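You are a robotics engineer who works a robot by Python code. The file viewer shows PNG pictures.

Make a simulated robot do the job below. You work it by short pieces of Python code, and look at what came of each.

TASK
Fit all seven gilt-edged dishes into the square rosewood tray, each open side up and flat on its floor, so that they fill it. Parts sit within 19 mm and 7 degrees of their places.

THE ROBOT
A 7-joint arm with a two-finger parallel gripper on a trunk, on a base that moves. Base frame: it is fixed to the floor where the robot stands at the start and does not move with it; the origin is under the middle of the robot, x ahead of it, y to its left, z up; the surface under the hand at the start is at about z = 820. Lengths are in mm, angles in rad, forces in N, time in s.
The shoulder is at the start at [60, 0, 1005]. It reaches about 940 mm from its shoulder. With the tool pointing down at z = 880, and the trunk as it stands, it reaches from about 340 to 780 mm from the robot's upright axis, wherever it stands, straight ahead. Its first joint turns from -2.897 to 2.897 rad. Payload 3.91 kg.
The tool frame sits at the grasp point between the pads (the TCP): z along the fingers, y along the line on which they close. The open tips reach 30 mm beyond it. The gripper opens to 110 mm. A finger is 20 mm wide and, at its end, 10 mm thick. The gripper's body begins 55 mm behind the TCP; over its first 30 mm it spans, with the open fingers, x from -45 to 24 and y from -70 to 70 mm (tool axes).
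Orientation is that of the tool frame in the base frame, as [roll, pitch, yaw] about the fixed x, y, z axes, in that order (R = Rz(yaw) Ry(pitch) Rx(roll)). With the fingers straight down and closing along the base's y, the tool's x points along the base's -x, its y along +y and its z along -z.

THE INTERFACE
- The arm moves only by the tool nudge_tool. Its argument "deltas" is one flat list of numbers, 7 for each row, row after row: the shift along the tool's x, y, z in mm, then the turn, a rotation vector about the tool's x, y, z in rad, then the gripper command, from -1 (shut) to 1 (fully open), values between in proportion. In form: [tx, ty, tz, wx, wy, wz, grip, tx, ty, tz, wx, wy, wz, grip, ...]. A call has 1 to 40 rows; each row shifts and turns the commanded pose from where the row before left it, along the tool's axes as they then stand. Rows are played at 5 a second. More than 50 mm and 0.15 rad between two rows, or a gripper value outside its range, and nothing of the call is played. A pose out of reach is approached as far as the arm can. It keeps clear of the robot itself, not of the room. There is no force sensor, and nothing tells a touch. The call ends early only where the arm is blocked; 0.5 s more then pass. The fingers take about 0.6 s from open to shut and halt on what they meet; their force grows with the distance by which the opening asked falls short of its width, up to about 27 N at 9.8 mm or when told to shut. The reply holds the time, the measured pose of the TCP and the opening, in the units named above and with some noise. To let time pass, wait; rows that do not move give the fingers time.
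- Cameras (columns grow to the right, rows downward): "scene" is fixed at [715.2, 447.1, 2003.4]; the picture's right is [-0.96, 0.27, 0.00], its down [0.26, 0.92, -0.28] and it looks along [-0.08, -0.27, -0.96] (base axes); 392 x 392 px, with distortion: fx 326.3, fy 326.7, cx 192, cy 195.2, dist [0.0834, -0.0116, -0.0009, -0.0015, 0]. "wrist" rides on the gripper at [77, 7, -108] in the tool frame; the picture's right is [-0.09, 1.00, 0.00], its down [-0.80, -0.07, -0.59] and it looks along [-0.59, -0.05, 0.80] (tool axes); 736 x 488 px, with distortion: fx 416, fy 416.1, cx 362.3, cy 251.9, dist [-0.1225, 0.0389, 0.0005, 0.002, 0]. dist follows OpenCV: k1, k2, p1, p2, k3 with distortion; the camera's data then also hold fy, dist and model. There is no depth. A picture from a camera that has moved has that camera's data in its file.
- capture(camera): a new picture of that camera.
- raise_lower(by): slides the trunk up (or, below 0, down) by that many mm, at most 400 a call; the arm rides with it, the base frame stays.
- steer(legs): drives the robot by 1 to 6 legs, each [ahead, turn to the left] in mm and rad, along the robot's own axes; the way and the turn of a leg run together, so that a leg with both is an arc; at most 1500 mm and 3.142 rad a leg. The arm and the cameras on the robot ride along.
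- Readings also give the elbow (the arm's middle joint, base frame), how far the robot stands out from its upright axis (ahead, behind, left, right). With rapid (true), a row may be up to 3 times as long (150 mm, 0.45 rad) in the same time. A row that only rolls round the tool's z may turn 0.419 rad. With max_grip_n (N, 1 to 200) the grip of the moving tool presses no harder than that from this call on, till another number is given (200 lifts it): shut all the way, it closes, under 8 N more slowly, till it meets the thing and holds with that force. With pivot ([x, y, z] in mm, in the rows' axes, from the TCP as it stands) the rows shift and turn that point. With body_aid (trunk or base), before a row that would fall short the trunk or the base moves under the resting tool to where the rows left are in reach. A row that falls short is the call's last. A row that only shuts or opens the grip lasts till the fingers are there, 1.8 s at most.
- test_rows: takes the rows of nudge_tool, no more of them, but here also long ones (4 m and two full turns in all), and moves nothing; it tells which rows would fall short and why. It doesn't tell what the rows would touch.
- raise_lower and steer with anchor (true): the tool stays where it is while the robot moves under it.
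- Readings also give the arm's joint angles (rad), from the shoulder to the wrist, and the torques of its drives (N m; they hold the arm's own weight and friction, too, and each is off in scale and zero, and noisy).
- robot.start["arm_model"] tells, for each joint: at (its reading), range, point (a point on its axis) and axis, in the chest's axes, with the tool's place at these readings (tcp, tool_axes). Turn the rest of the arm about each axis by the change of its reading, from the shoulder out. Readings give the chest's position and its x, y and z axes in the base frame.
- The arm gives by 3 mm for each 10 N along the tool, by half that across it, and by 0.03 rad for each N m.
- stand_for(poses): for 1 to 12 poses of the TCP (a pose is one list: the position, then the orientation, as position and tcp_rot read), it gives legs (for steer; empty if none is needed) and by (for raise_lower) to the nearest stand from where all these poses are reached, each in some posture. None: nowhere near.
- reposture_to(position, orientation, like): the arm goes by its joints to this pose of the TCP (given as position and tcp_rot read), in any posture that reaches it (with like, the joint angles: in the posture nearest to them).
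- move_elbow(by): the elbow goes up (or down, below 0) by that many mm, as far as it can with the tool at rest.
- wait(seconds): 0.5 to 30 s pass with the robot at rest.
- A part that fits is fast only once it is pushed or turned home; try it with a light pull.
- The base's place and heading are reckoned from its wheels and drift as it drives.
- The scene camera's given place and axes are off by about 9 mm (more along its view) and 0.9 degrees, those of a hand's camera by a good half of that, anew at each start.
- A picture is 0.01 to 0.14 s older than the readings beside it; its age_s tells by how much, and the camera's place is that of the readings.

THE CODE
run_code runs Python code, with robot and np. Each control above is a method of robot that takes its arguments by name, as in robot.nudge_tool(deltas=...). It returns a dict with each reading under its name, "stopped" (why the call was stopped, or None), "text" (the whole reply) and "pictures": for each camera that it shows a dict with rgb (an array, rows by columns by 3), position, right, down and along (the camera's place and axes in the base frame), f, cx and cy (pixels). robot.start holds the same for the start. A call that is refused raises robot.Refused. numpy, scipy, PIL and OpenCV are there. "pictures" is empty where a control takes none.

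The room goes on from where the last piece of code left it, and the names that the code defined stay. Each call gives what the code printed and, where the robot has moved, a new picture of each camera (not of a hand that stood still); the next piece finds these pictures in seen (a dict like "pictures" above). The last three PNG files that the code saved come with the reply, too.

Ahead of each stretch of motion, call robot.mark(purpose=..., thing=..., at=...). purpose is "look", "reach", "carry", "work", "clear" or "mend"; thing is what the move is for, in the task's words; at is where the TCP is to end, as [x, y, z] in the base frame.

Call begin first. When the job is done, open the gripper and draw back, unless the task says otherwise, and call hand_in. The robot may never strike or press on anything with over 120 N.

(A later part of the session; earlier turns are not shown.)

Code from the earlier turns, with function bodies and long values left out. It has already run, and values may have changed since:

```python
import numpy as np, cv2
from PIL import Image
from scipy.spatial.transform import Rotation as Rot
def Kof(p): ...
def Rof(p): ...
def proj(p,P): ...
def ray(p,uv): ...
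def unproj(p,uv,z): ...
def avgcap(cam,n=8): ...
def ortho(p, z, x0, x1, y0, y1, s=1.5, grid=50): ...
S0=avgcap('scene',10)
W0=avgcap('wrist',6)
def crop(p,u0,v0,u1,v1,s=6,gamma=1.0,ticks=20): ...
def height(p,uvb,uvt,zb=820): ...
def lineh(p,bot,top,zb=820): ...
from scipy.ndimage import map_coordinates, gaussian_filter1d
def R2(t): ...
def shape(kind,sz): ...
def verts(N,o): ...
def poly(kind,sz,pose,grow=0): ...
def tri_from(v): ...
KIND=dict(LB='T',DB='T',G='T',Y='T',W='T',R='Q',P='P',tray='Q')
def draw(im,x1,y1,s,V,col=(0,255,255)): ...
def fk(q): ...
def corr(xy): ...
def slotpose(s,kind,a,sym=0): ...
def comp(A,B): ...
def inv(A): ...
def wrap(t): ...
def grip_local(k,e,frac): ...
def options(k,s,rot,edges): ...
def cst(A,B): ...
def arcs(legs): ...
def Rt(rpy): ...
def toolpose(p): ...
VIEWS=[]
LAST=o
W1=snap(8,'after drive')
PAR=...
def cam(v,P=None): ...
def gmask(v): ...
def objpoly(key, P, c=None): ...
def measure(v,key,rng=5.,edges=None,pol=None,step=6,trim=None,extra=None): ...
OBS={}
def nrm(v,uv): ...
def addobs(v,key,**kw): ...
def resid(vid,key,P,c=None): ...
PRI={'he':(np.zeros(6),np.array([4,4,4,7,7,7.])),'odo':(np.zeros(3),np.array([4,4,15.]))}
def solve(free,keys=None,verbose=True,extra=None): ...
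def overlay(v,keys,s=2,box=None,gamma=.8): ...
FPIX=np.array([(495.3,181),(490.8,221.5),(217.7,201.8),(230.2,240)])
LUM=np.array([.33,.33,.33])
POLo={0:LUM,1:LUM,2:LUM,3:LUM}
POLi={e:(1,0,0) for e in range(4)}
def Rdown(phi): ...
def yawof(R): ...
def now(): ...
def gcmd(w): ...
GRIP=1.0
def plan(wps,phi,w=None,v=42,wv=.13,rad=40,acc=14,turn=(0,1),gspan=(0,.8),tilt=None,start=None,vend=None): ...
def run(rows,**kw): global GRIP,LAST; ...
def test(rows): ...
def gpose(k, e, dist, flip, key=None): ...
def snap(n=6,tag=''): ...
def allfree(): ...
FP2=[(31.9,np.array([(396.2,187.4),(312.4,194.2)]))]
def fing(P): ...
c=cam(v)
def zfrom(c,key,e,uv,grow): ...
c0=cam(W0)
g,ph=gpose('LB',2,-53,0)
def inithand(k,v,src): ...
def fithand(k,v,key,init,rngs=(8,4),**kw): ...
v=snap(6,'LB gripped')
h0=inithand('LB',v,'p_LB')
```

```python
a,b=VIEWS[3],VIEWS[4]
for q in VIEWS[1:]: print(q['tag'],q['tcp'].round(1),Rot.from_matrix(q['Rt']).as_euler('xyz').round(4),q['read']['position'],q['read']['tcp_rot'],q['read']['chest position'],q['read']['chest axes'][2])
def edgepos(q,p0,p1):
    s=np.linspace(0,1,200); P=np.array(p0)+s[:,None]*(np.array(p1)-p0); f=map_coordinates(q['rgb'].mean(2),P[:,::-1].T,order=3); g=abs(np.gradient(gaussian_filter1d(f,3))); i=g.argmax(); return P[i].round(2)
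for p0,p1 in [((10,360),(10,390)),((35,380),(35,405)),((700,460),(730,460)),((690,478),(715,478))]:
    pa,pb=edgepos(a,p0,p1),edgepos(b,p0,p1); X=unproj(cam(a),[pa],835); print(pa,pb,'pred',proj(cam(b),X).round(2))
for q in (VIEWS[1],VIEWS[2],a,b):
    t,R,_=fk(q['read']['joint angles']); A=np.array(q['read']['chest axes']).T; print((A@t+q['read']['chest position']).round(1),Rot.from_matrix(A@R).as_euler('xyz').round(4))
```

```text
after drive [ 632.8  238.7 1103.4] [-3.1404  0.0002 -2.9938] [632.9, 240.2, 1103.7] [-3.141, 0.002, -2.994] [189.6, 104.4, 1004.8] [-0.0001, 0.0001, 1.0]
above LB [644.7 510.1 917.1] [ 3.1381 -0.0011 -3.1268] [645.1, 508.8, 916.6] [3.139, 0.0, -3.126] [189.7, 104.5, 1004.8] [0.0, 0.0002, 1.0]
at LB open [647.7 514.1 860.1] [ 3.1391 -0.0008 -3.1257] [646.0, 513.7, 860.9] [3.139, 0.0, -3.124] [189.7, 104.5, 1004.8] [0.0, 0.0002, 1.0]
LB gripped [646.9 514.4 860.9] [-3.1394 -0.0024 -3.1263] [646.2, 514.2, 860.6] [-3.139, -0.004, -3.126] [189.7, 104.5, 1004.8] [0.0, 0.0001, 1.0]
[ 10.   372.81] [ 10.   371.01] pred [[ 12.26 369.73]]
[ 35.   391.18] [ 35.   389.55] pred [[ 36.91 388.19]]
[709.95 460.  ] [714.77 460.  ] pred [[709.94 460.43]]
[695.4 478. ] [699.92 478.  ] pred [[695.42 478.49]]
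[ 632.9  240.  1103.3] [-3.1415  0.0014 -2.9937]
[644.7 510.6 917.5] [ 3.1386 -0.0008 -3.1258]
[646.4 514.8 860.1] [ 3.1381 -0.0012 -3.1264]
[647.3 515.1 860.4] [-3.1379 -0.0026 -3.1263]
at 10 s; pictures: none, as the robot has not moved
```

```python
def fused(read,t,R):
    tf,Rf,_=fk(read['joint angles']); A=np.array(read['chest axes']).T; tf=A@tf+read['chest position']; Rf=A@Rf
    return np.mean([t,read['position'],tf],0), Rot.concatenate([Rot.from_matrix(R),Rot.from_euler('xyz',read['tcp_rot']),Rot.from_matrix(Rf)]).mean().as_matrix()
M=[(q['tcp'].copy(),q['Rt'].copy()) for q in VIEWS[1:3]]
Ct,CR=np.array([632.9,239.6,1103.5]),Rdown(0.148)
for (mt,mR),(tt,ph_) in zip(M,[(np.array([646.7345,508.5504,918]),0.011845),(np.array([644.804,514.471,859.5]),0.013362)]):
    Ct=Ct+CR@mR.T@(tt-mt); CR=CR@mR.T@Rdown(ph_)
CMD=(Ct,CR)
def tiltof(R): return Rot.from_matrix(Rdown(yawof(R)).T@R).as_rotvec()
print(Ct,yawof(CR),tiltof(CR))
for q in VIEWS[1:]:
    q['raw']=(q['tcp'],q['Rt']); q['tcp'],q['Rt']=fused(q['read'],*q['raw']); PRI['v_%d'%q['id']]=(np.zeros(6),np.array([.4,.4,.4,1,1,1.]))
    print(q['tcp'].round(1),round(yawof(q['Rt']),4),tiltof(q['Rt']).round(4))
def snap(n=6,tag=''):
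    p=avgcap('wrist',n); p['raw']=toolpose(p); p['tag']=tag; p['width']=LAST['width']; p['read']={k:v for k,v in LAST.items() if k not in('pictures','text')}
    p['tcp'],p['Rt']=fused(p['read'],*p['raw']); p['cmd']=CMD
    p['id']=len(VIEWS); VIEWS.append(p); k='v_%d'%p['id']; PAR[k]=np.zeros(6); PRI[k]=(np.zeros(6),np.array([.4,.4,.4,1,1,1.]))
    return p
def run(rows,**kw):
    global GRIP,LAST,CMD
    rows=np.asarray(rows,float)
    for i in range(0,len(rows),40):
        o=robot.nudge_tool(deltas=[float(x) for x in rows[i:i+40].ravel()],**kw); LAST=o; GRIP=float(rows[i:i+40][-1,6])
        CMD=endof(rows[i:i+40])
        if o['stopped']: print('STOPPED',o['stopped'],o['text']); break
    t,R=fused(o,*now()); print('rows',len(rows),'t',o['time'],'tcp',t.round(1),'err',(t-CMD[0]).round(1),'yaw',round(yawof(R),4),'yerr',round(wrap(yawof(R)-yawof(CMD[1])),4),'tilt',tiltof(R).round(4),'w',o['width'],'\n q',o['joint angles'],'tau',o['joint torques'],'chest z',o['chest position'][2])
    return o
def endof(rows,start=None):
    t,R=start or CMD
    for r in np.asarray(rows,float): t=t+R@r[:3]; R=R@Rot.from_rotvec(r[3:6]).as_matrix()
    return t,R
_plan=plan
def mv(wps,phi,start=None,**kw): return _plan(wps,phi,start=start or CMD,**kw)
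def allfree():
    ks=sorted({k for _,k in OBS if k[0]!='h'})
    f=['he','fg','odo']+ks+sorted({'s_'+k.split('_')[1] for k in ks if '_' in k})+['p_tray','zr']+['v_%d'%i for i in sorted({i for i,k in OBS if k[0]!='h'}) if i>0]
    if any(k[0]=='i' for k in ks): f.append('zin')
    if len({i for i,k in OBS if k in('to','ti')})>1: f.append('zt')
    return f
def solveall(verbose=0): solve(allfree(),keys=[k for k in OBS if k[1][0]!='h'],extra=fing,verbose=verbose)
PAR['zt'][:]=843; PRI['zt']=(np.array([843.]),np.array([3.]))
solveall(1)
def TF(): return PAR['p_tray']+[0,0,1.5*np.pi]
def slot(k,s,d=(0,0),sym=0): return comp(TF(),slotpose(s,KIND[k],PAR['ti'][0]/2,sym)+[d[0],d[1],0])
def hand_for(target,h):
    H=comp(target,inv(h[:3])); return H[:2],wrap(H[2]-np.pi)
hL=np.array([7.0,47.0,1.571,-14.2,0,0])
xy,ph=hand_for(slot('LB','L2',(1,-5)),hL); print(xy,ph)
c0=CMD[0]
rows=mv([[c0[0],c0[1],930],[xy[0],xy[1],930],[xy[0],xy[1],905]],ph,rad=[40,40],v=38,acc=10,turn=(.1,.9)); print(rows.round(2)); test(rows)
```

```text
[646.84593144 513.92089323 860.77465457] 0.010641206167501974 [ 0.00238883 -0.00068922  0.00000082]
[ 632.9  239.6 1103.5] 0.1478 [ 0.0006 -0.0012  0.    ]
[644.8 509.8 917.1] 0.0154 [-0.003   0.0006  0.    ]
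[646.7 514.2 860.4] 0.0162 [-0.0029  0.0007  0.    ]
[646.8 514.6 860.6] 0.0154 [ 0.0028  0.003  -0.    ]
he [ 9.592  3.279 -7.364  2.561  1.337 -3.12 ] +- [0.526 0.264 0.922 1.263 1.794 1.664]
fg [ 9.443 55.613 30.039] +- [0.131 0.236 0.498]
odo [-2.24  -0.757  4.124] +- [1.277 0.98  3.256]
p_DB [ 625.461 -213.117   -2.422] +- [7.646 2.806 0.007]
p_G [526.954  13.577  -0.454] +- [1.593 1.024 0.005]
p_LB [639.518 467.272  -1.557] +- [0.555 0.29  0.002]
p_P [ 885.453 -159.784    1.205] +- [2.365 4.187 0.016]
p_R [852.397 504.104  -0.036] +- [3.058 3.226 0.019]
p_Y [521.775 205.286  -1.359] +- [1.031 0.867 0.012]
ti [122.347] +- [0.391]
to [134.233] +- [0.419]
s_DB [46.465] +- [2.944]
s_G [32.176] +- [0.131]
s_LB [46.895] +- [0.113]
s_P [26.955 36.505] +- [0.338 2.983]
s_R [38.451] +- [2.983]
s_Y [21.166] +- [0.161]
p_tray [791.79  138.988   0.363] +- [0.926 0.579 0.002]
zr [847.499] +- [1.008]
rms {(1, 'p_LB'): (71, 0.19), (1, 'to'): (122, 0.17), (1, 'ti'): (115, 0.31), (0, 'p_LB'): (33, 0.19), (0, 'p_G'): (49, 0.12), (0, 'p_DB'): (28, 0.1), (0, 'p_Y'): (15, 0.17), (1, 'p_P'): (18, 0.09), (2, 'p_LB'): (126, 0.26), (0, 'p_R'): (9, 0.02), (3, 'p_LB'): (112, 0.31)}
[814.46205842 187.39298473] 1.1484720524661283
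[[ -0.    -0.01  -5.93   0.    -0.     0.    -1.  ]
 [ -0.01  -0.04 -15.66   0.     0.     0.    -1.  ]
 [ -1.66  -3.35 -24.9   -0.    -0.    -0.    -1.  ]
 [-12.3  -24.66 -19.52  -0.    -0.    -0.06  -1.  ]
 [-13.48 -31.3   -3.07  -0.    -0.    -0.13  -1.  ]
 [ -9.16 -31.89   0.07  -0.    -0.    -0.13  -1.  ]
 [ -4.99 -32.8    0.06  -0.    -0.    -0.13  -1.  ]
 [ -0.74 -33.17   0.05  -0.    -0.    -0.13  -1.  ]
 [  3.52 -32.99   0.04  -0.    -0.    -0.13  -1.  ]
 [  7.72 -32.27   0.03  -0.    -0.    -0.13  -1.  ]
 [ 11.8  -31.01   0.02  -0.     0.    -0.13  -1.  ]
 [ 16.24 -30.3    0.01  -0.     0.    -0.13  -1.  ]
 [ 20.25 -28.43   0.2   -0.     0.    -0.06  -1.  ]
 [ 15.2  -19.04   6.35  -0.     0.    -0.    -1.  ]
 [  5.38  -6.73  12.56   0.     0.     0.    -1.  ]
 [  0.27  -0.34   5.9    0.     0.     0.    -1.  ]]
every row is in reach
at 10 s; pictures: scene, wrist
```

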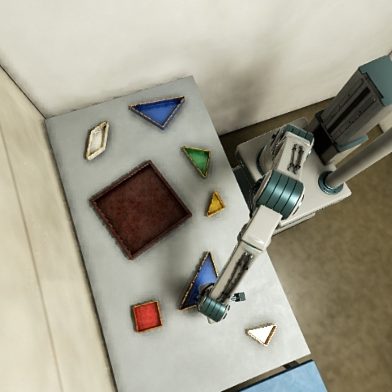

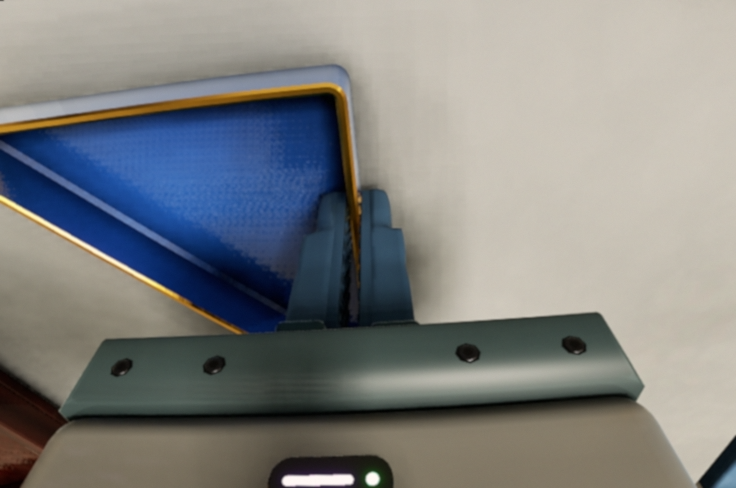

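```python
robot.mark(purpose='carry',thing='first large blue triangular dish',at=[float(xy[0]),float(xy[1]),866])
run(rows)
v=snap(6,'LB hover'); fithand('LB',v,'h_LB_1',hL,rngs=(10,5,4))
Image.fromarray(overlay(v,['h_LB_1','to','ti'],gamma=.6)).save('a.png')
```

```text
rows 16 t 13.5 tcp [814.  188.4 905. ] err [-0.5  1.  -0. ] yaw 1.1453 yerr -0.0032 tilt [-0.0012  0.0001  0.    ] w 0.1 
 q [0.145, 0.668, 0.19, 1.527, -0.141, 0.96, -0.909] tau [-0.67, -21.27, 1.56, -6.95, -0.09, -0.15, 0.08] chest z 1004.8
Traceback (most recent call last):
  File "code19", line 11, in fithand
    n=addobs(v,key,rng=rg,**kw); solve([key],keys=[(v['id'],key)],verbose=rg==rngs[-1])
                                 ~~~~~^^^^^^^^^^^^^^^^^^^^^^^^^^^^^^^^^^^^^^^^^^^^^^^^^
  File "code11", line 98, in solve
    s=least_squares(fun,x0,x_scale='jac',max_nfev=40); PAR.update(unpack(s.x)); cov=np.linalg.pinv(s.jac.T@s.jac); sd=np.sqrt(np.diag(cov))
  File "code11", line 89, in fun
    z=resid(vid,key,P,cs[vid]); ob=OBS[(vid,key)][0]; cnt=np.bincount(ob[:,0].astype(int))[ob[:,0].astype(int)]
  File "code11", line 76, in resid
    ob,nn=OBS[(vid,key)]; c=c or cam(VIEWS[vid],P); V=objpoly(key,P,c); Rc=np.array([c['right'],c['down'],c['along']])
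          ~~~^^^^^^^^^^^
KeyError: (5, 'h_LB_1')
at 14 s; pictures: scene, wrist
```

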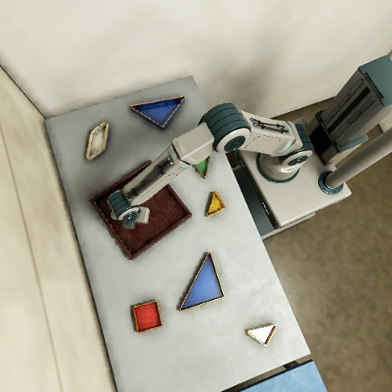

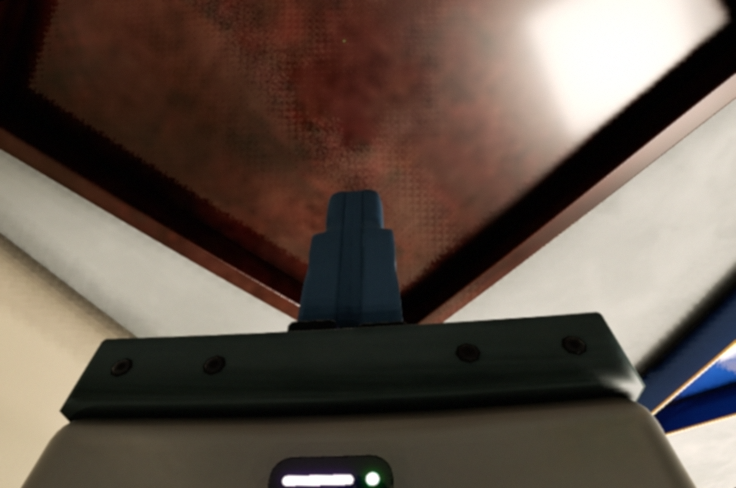

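```python
for q in VIEWS[2:]: print(q['tag'],q['read']['joint torques'],q['width'])
Image.fromarray(np.hstack([crop(VIEWS[4],290,150,420,340,6,.6),crop(VIEWS[5],290,150,420,340,6,.5)])).save('a.png')
S1=avgcap('scene',8)
Image.fromarray(np.hstack([ortho(S0,846,570,830,280,540,3),ortho(S1,846,570,830,280,540,3)])).save('b.png')
Image.fromarray(overlay(v,['p_LB','to','ti'],gamma=.5,box=(0,0,736,488))).save('c.png')
```

```text
above LB [0.11, -20.75, 0.56, -6.67, 0.02, -0.21, -0.07] 31.9
at LB open [-0.48, -20.82, 0.58, -6.79, 0.03, -0.12, 0.01] 31.9
LB gripped [-0.19, -21.65, 0.75, -6.24, -0.03, -0.2, 0.02] 4.3
LB hover [-0.67, -21.27, 1.56, -6.95, -0.09, -0.15, 0.08] 0.1
at 14 s; pictures: a.png, b.png, c.png
```

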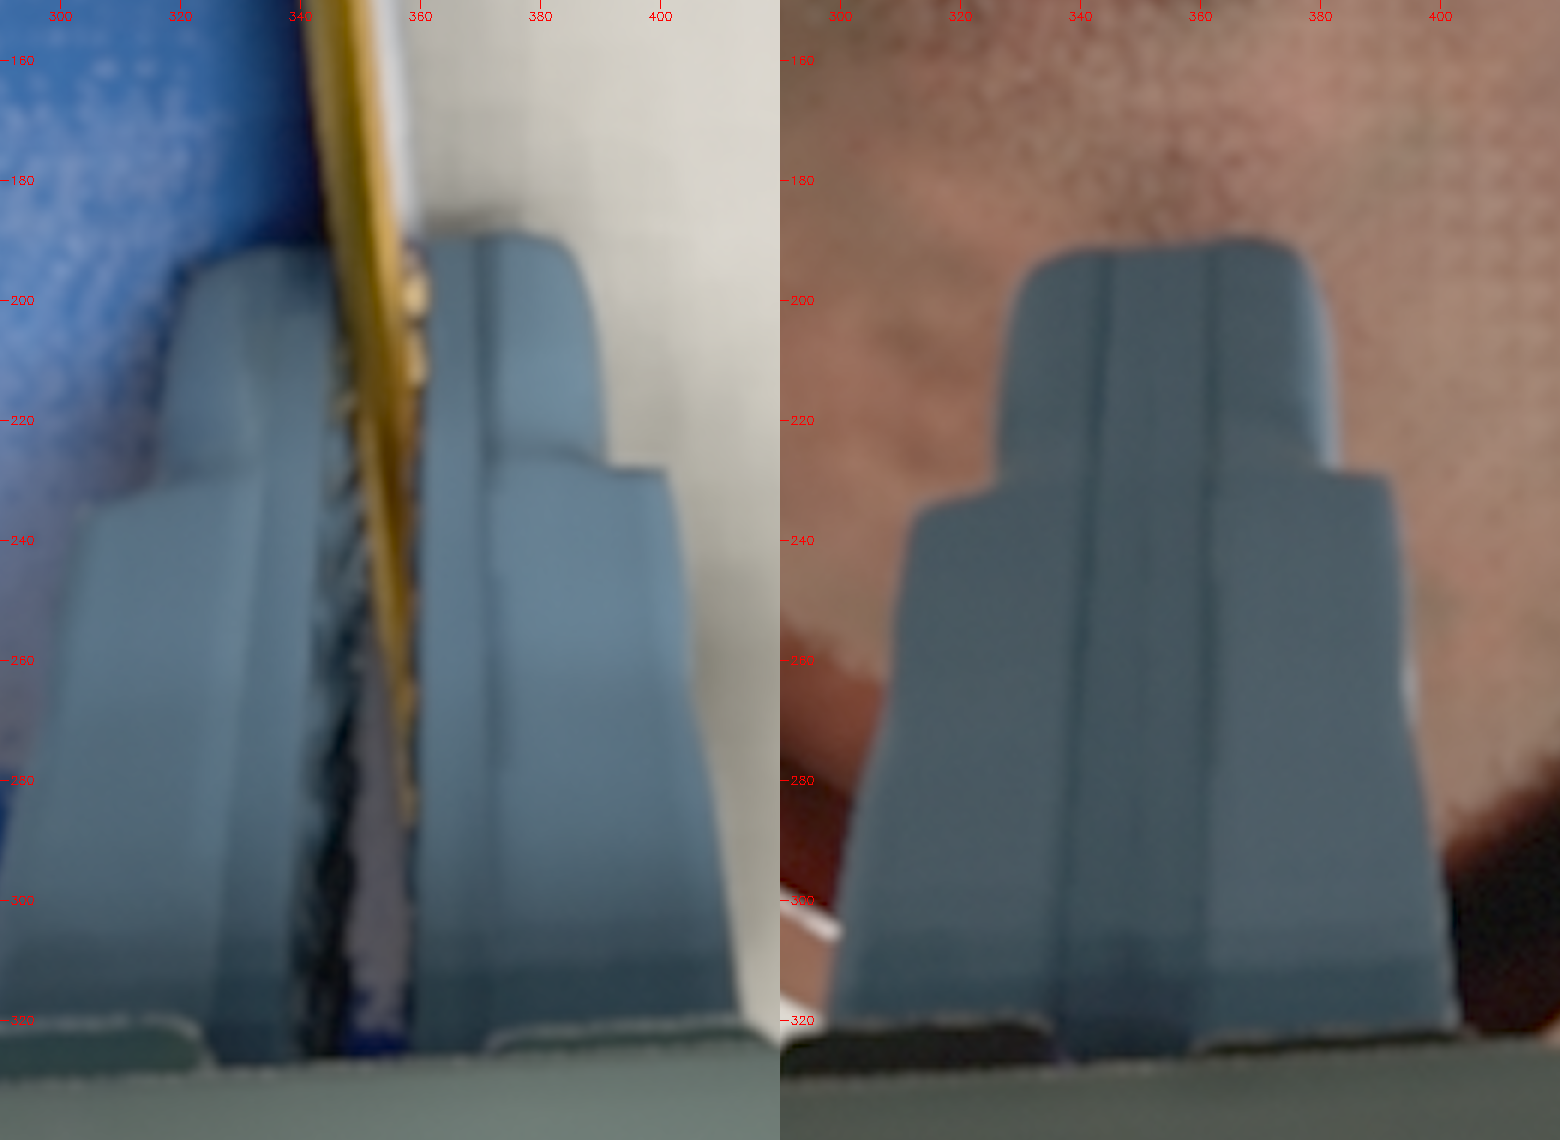

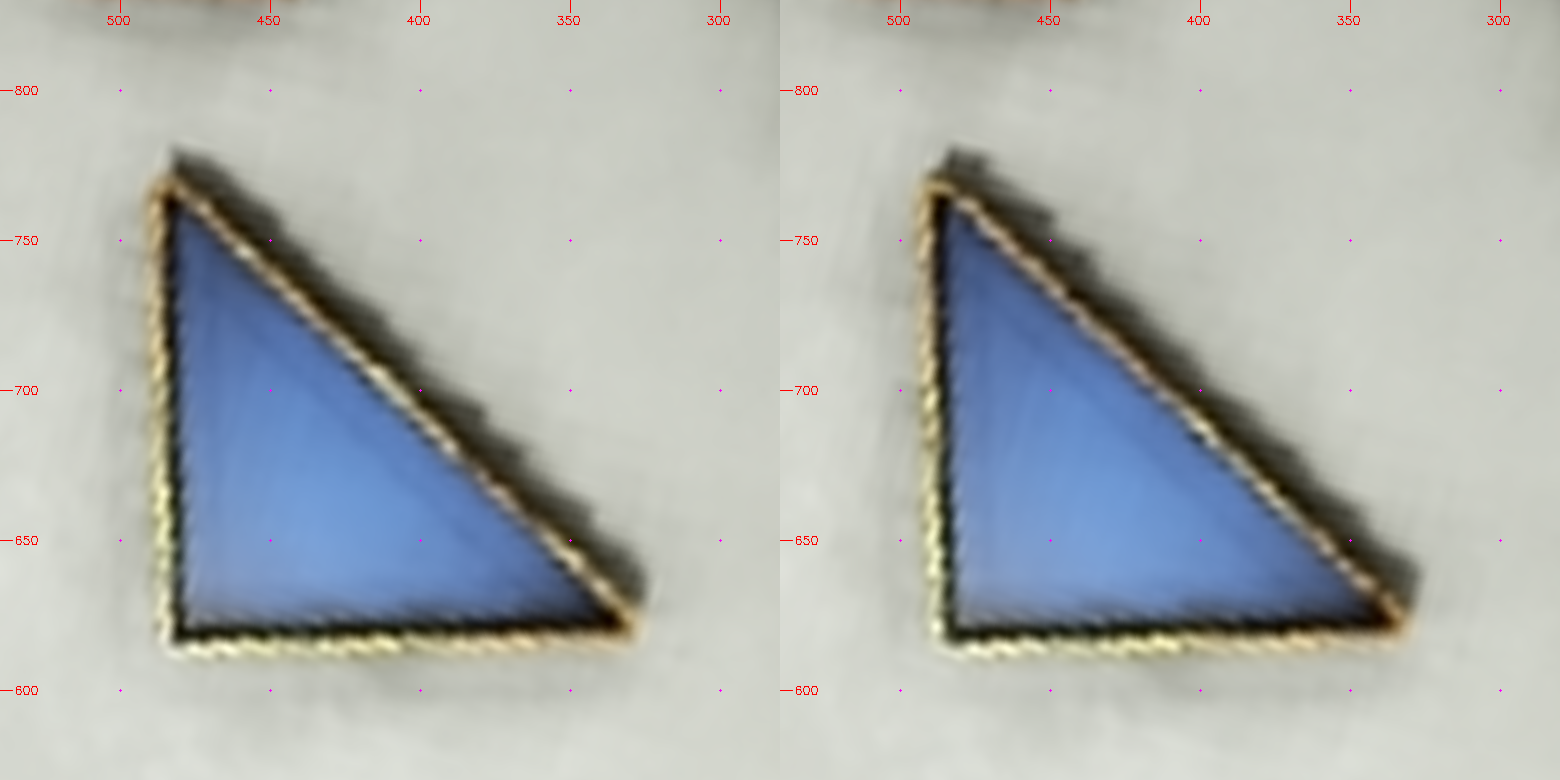

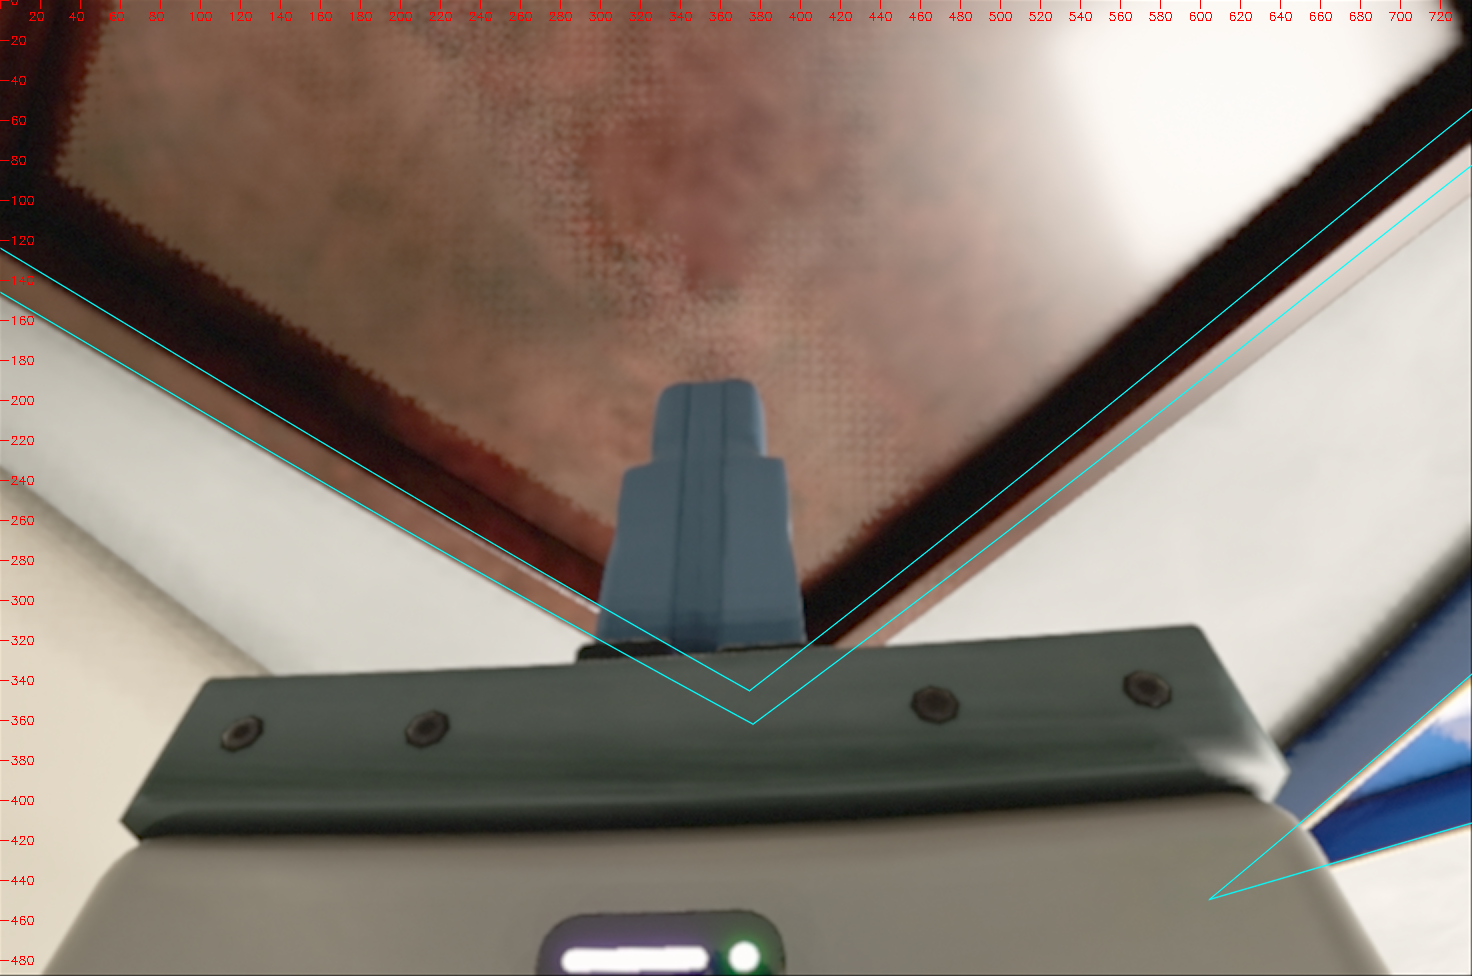

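```python
OBS.pop((4,'h_LB_0'),None)
v=VIEWS[5]
PRI['zt']=(np.array([843.]),np.array([10.]))
print(addobs(v,'to',rng=18,pol=POLo,edges=[1]),addobs(v,'ti',rng=17,pol=POLi,edges=[2]))
solveall(0); print(PAR['zt'],PAR['ti'],PAR['to'],PAR['p_tray'])
print(addobs(v,'to',rng=4,pol=POLo,edges=[1,2]),addobs(v,'ti',rng=4,pol=POLi,edges=[1,2]))
solveall(2)
Image.fromarray(overlay(v,['to','ti'],gamma=.5)).save('a.png')
Image.fromarray(overlay(W0,['to','ti'],gamma=.5,box=(280,200,560,340),s=5)).save('b.png')
Image.fromarray(crop(v,0,60,340,340,4,.35)).save('c.png')
```

```text
50 61
[850.05813839] [120.21390764] [131.89259966] [787.92965358 140.85408629   0.36378302]
105 112
he [10.034  3.291 -7.17   3.429 -1.338 -4.633] +- [0.502 0.26  0.905 1.14  1.319 1.393]
fg [ 9.461 55.629 30.054] +- [0.131 0.235 0.498]
odo [-2.343 -0.978  3.456] +- [1.232 0.968 3.224]
p_DB [ 626.263 -213.836   -2.423] +- [7.612 2.77  0.007]
p_G [527.514  13.321  -0.452] +- [1.491 1.009 0.005]
p_LB [639.634 467.255  -1.555] +- [0.539 0.288 0.002]
p_P [ 887.339 -160.112    1.205] +- [1.958 4.175 0.016]
p_R [853.093 504.875  -0.032] +- [3.048 3.197 0.019]
p_Y [522.079 205.021  -1.357] +- [0.968 0.852 0.012]
ti [120.661] +- [0.301]
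to [132.002] +- [0.33]
s_DB [46.457] +- [2.944]
s_G [32.211] +- [0.13]
s_LB [46.917] +- [0.112]
s_P [27.094 36.508] +- [0.33  2.983]
s_R [38.452] +- [2.983]
s_Y [21.167] +- [0.161]
p_tray [788.497 140.828   0.364] +- [0.56  0.456 0.002]
zr [847.624] +- [1.003]
v_1 [ 0.004  0.155 -0.032 -0.111  0.197  0.351] +- [0.347 0.378 0.347 0.882 0.914 0.851]
v_2 [ 0.25   0.108  0.574 -0.425  0.026  0.28 ] +- [0.278 0.281 0.314 0.966 0.979 0.904]
v_3 [-0.134 -0.141 -0.443  0.419  0.069 -0.533] +- [0.287 0.297 0.32  0.973 0.99  0.914]
v_5 [-0.094 -0.115 -0.053  0.465 -0.223  0.259] +- [0.371 0.396 0.375 0.947 0.95  0.919]
zt [849.619] +- [0.923]
rms {(1, 'p_LB'): (71, 0.16), (1, 'to'): (122, 0.22), (1, 'ti'): (115, 0.41), (0, 'p_LB'): (33, 0.18), (0, 'p_G'): (49, 0.12), (0, 'p_DB'): (28, 0.11), (0, 'p_Y'): (15, 0.17), (1, 'p_P'): (18, 0.09), (2, 'p_LB'): (126, 0.28), (0, 'p_R'): (9, 0.03), (3, 'p_LB'): (112, 0.33), (5, 'to'): (105, 0.46), (5, 'ti'): (112, 0.28)}
at 14 s; pictures: a.png, b.png, c.png
```

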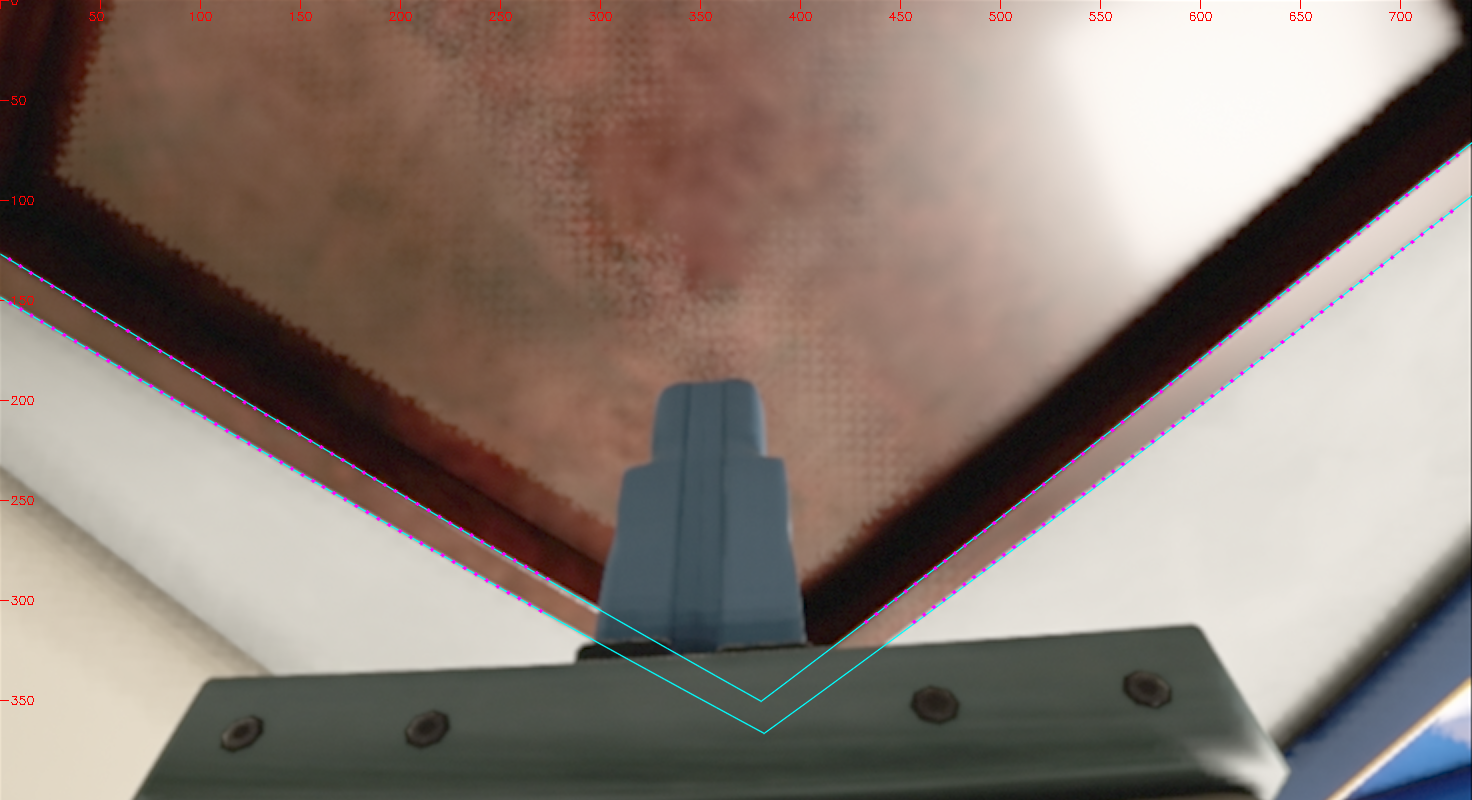

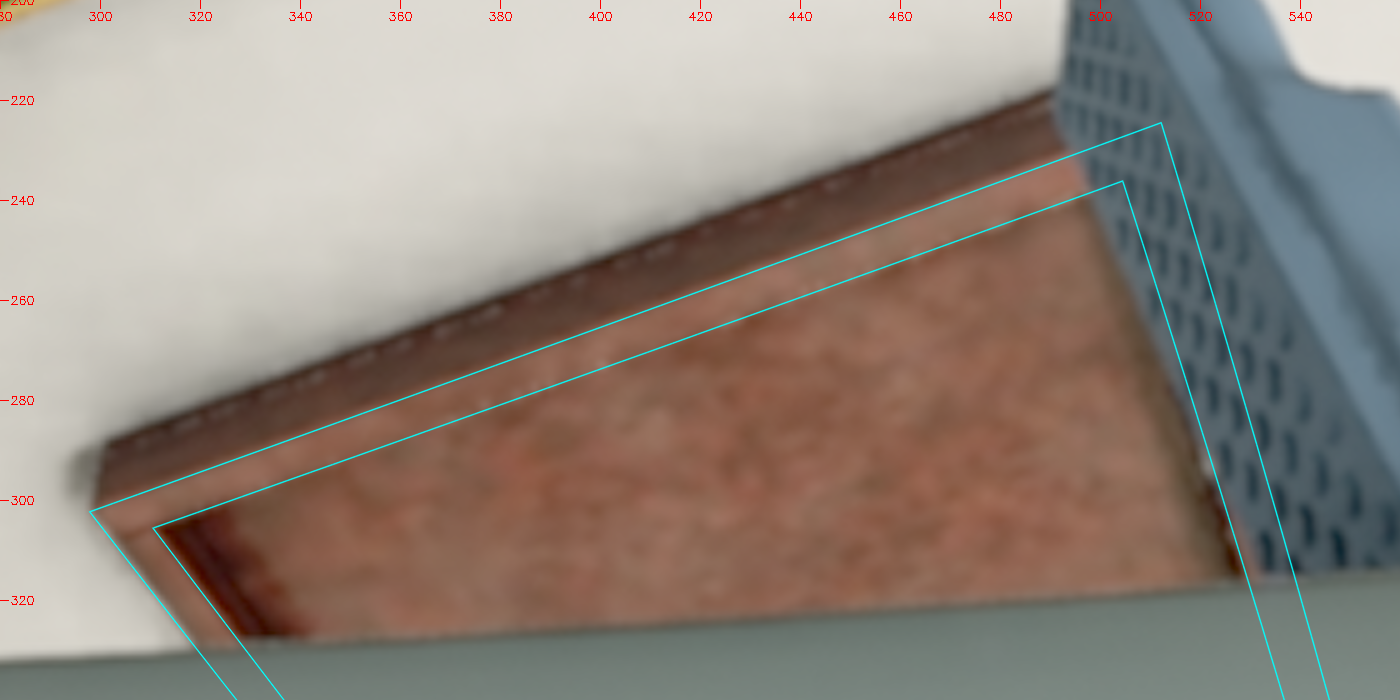

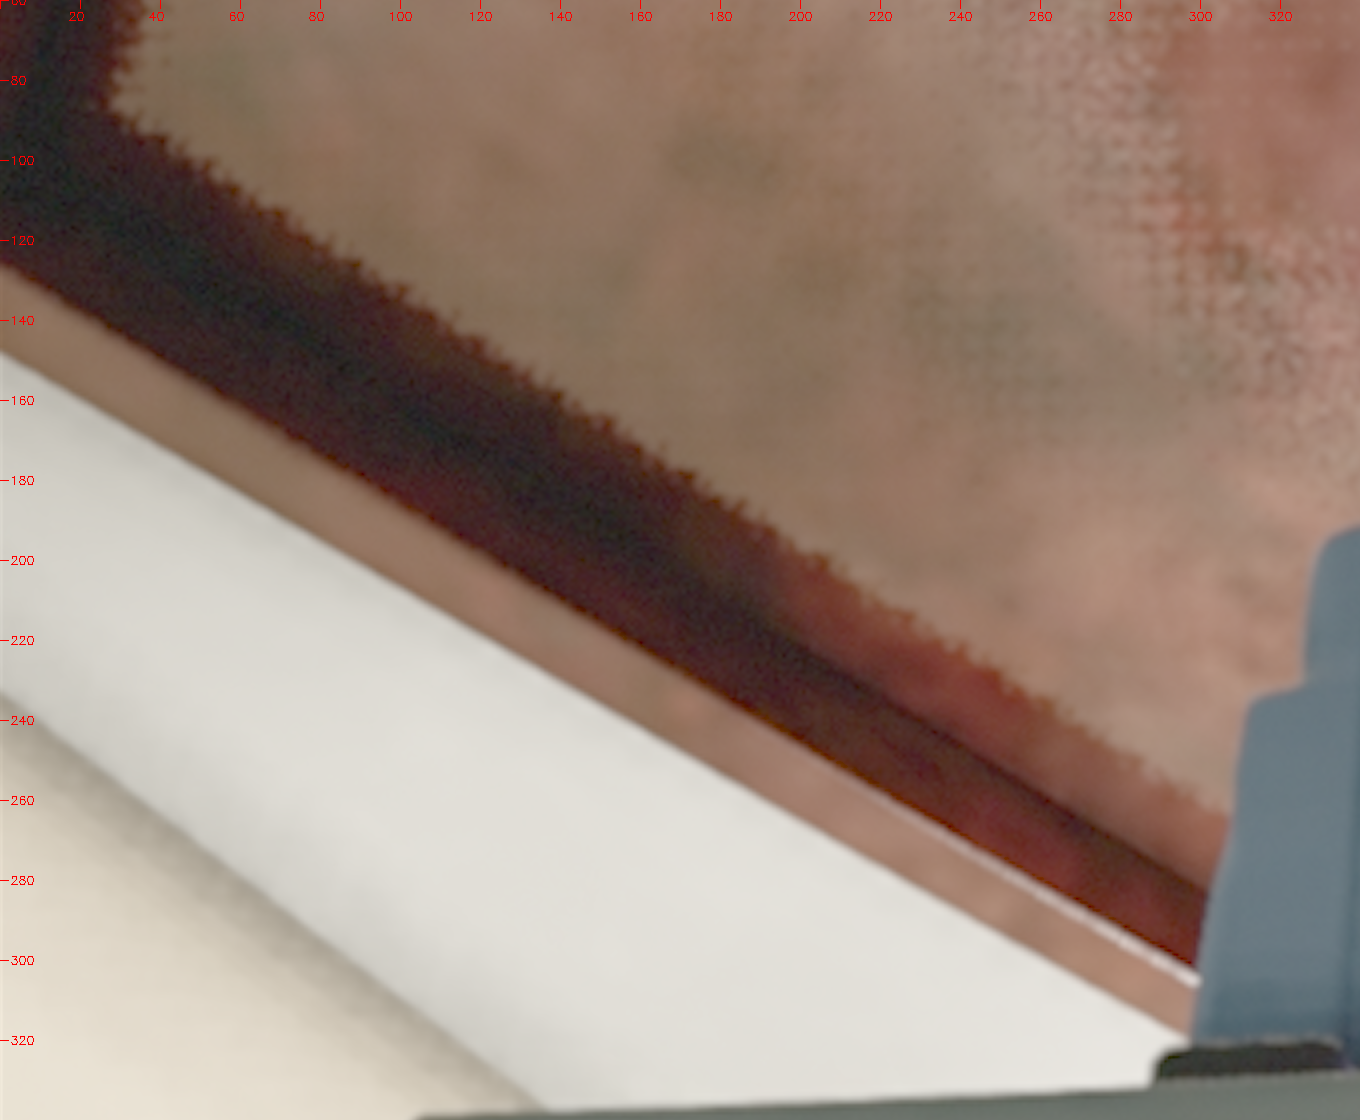

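```python
print(addobs(W0,'to',rng=2.5,pol={3:(-1,0,0),0:LUM},edges=[3,0]),addobs(W0,'ti',rng=2.5,pol=POLi,edges=[0]))
solveall(0); print('zt',PAR['zt'],'zr',PAR['zr'],'ti',PAR['ti'],PAR['to'],'he',PAR['he'],PAR['odo'],PAR['p_tray'],PAR['s_LB'],PAR['s_G'])
c5=cam(VIEWS[5]); c0=cam(W0); c1=cam(W1)
print('tray floor',zfrom(c5,'ti',1,[(200,222),(240,246.5),(280,271),(300,283)],0))
print('tray bottom',zfrom(c0,'to',3,[(301,289),(400,252),(489,217.5)],0),zfrom(c1,'to',3,[(97,141),(220,95.5),(335,52.5)],0))
print('seam',zfrom(c0,'to',3,[(378,262.5),(448,235.5)],0))
print('bottom',zfrom(c0,'p_LB',0,[(660,183),(700,179.5),(730,177.5)],1.8), zfrom(c0,'p_G',2,[(320,116.5),(360,131.5)],1.8),zfrom(cam(VIEWS[3]),'p_LB',0,[(100,95),(200,80),(300,67)],1.8))
print('dish floor',zfrom(cam(VIEWS[2]),'p_LB',1,[(140,138.5),(200,178.5),(260,219)],-1.8),zfrom(cam(VIEWS[3]),'p_LB',1,[(50,176),(125,223),(200,267)],-1.8))
import matplotlib; matplotlib.use('Agg'); import matplotlib.pyplot as plt
fig,ax=plt.subplots(3,1,figsize=(14,10))
for a_,vv in zip(ax,(205,245,300)):
    for i in (3,4,5): a_.plot(np.arange(230,480),VIEWS[i]['rgb'][vv-2:vv+3,230:480,2].mean(0),label=str(VIEWS[i]['width']))
    a_.set_xticks(range(230,480,10)); a_.grid(); a_.legend()
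plt.tight_layout(); plt.savefig('a.png')
Image.fromarray(crop(VIEWS[3],0,50,400,340,3.8,.6)).save('b.png')
```

```text
35 3
zt [849.41064034] zr [847.77217662] ti [120.67873364] [132.06452268] he [10.09851946  3.27490886 -7.24228379  3.36696953 -1.42728613 -4.79327343] [-1.76525887 -1.13822395  5.08145266] [788.55607145 140.93674686   0.36432508] [46.90617429] [32.20570488]
tray floor [831.8 831.9 832.2 832.2]
tray bottom [826.7 825.8 823.1] [829.6 840.3 826.7]
seam [830.3 828.2]
bottom [823.8 821.8 821.8] [824.5 825.1] [827.2 825.2 823. ]
dish floor [821.8 822.5 823.8] [823.8 825.2 825.4]
Traceback (most recent call last):
  File "code25", line 10, in <module>
    import matplotlib; matplotlib.use('Agg'); import matplotlib.pyplot as plt
    ^^^^^^^^^^^^^^^^^
ModuleNotFoundError: No module named 'matplotlib'
at 14 s; pictures: none, as the robot has not moved
```

```python
def ridge(q,u,v0,v1,ch=0):
    f=gaussian_filter1d(q['rgb'][v0:v1,u,ch],1); i=f.argmax(); return (u,v0+i+.5*(f[i-1]-f[i+1])/(f[i-1]-2*f[i]+f[i+1]))
r2=[ridge(VIEWS[2],u,int(vv-6),int(vv+7)) for u,vv in [(140,138.5),(170,158),(200,178.5),(230,199)]]
r3=[ridge(VIEWS[3],u,int(vv-9),int(vv+9)) for u,vv in [(50,176),(90,201),(125,223),(160,244)]]
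for gr in (-1.8,-3,-4,-5,-6,-8): print(gr,zfrom(cam(VIEWS[2]),'p_LB',1,r2,gr),zfrom(cam(VIEWS[3]),'p_LB',1,r3,gr),zfrom(c0,'p_DB',1,[(88,205),(110,255),(121,279)],gr))
for vv in (205,245,300):
    for i in (3,4,5):
        f=gaussian_filter1d(VIEWS[i]['rgb'][vv-2:vv+3,:,2].mean(0),.8); d=np.gradient(np.gradient(f)); ii=[u for u in range(270,440) if d[u]>d[u-1] and d[u]>=d[u+1] and d[u]>1.2]
        print(vv,VIEWS[i]['width'],ii)
Image.fromarray(crop(VIEWS[3],0,50,400,340,3.8,.6)).save('b.png')
```

```text
-1.8 [823.5 823.5 823.7 823.2] [823.6 823.8 823.8 824. ] [825.8 826.  825.8]
-3 [825.3 825.3 825.5 825. ] [824.9 825.  825.1 825.3] [827.3 827.4 827.3]
-4 [826.8 826.8 827.  826.5] [826.  826.1 826.2 826.4] [828.5 828.7 828.5]
-5 [828.3 828.3 828.5 828.1] [827.  827.2 827.3 827.4] [829.7 829.9 829.8]
-6 [829.9 829.8 830.  829.6] [828.1 828.3 828.3 828.5] [831.  831.1 831. ]
-8 [832.9 832.8 833.1 832.6] [830.3 830.4 830.5 830.7] [833.4 833.6 833.5]
205 31.9 [285, 310, 315, 348, 354, 362, 382, 397, 409, 425]
205 4.3 [274, 318, 347, 353, 360, 371, 388]
205 0.1 [325, 344, 362, 375, 384, 419]
245 31.9 [293, 302, 314, 352, 358, 366, 401, 415]
245 4.3 [302, 334, 344, 347, 352, 358, 371, 407]
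245 0.1 [341, 361, 397]
300 31.9 [297, 306, 346, 358, 364, 371, 406]
300 4.3 [287, 328, 348, 359, 410]
300 0.1 [281, 286, 294, 298, 360, 402]
at 14 s; pictures: b.png
```

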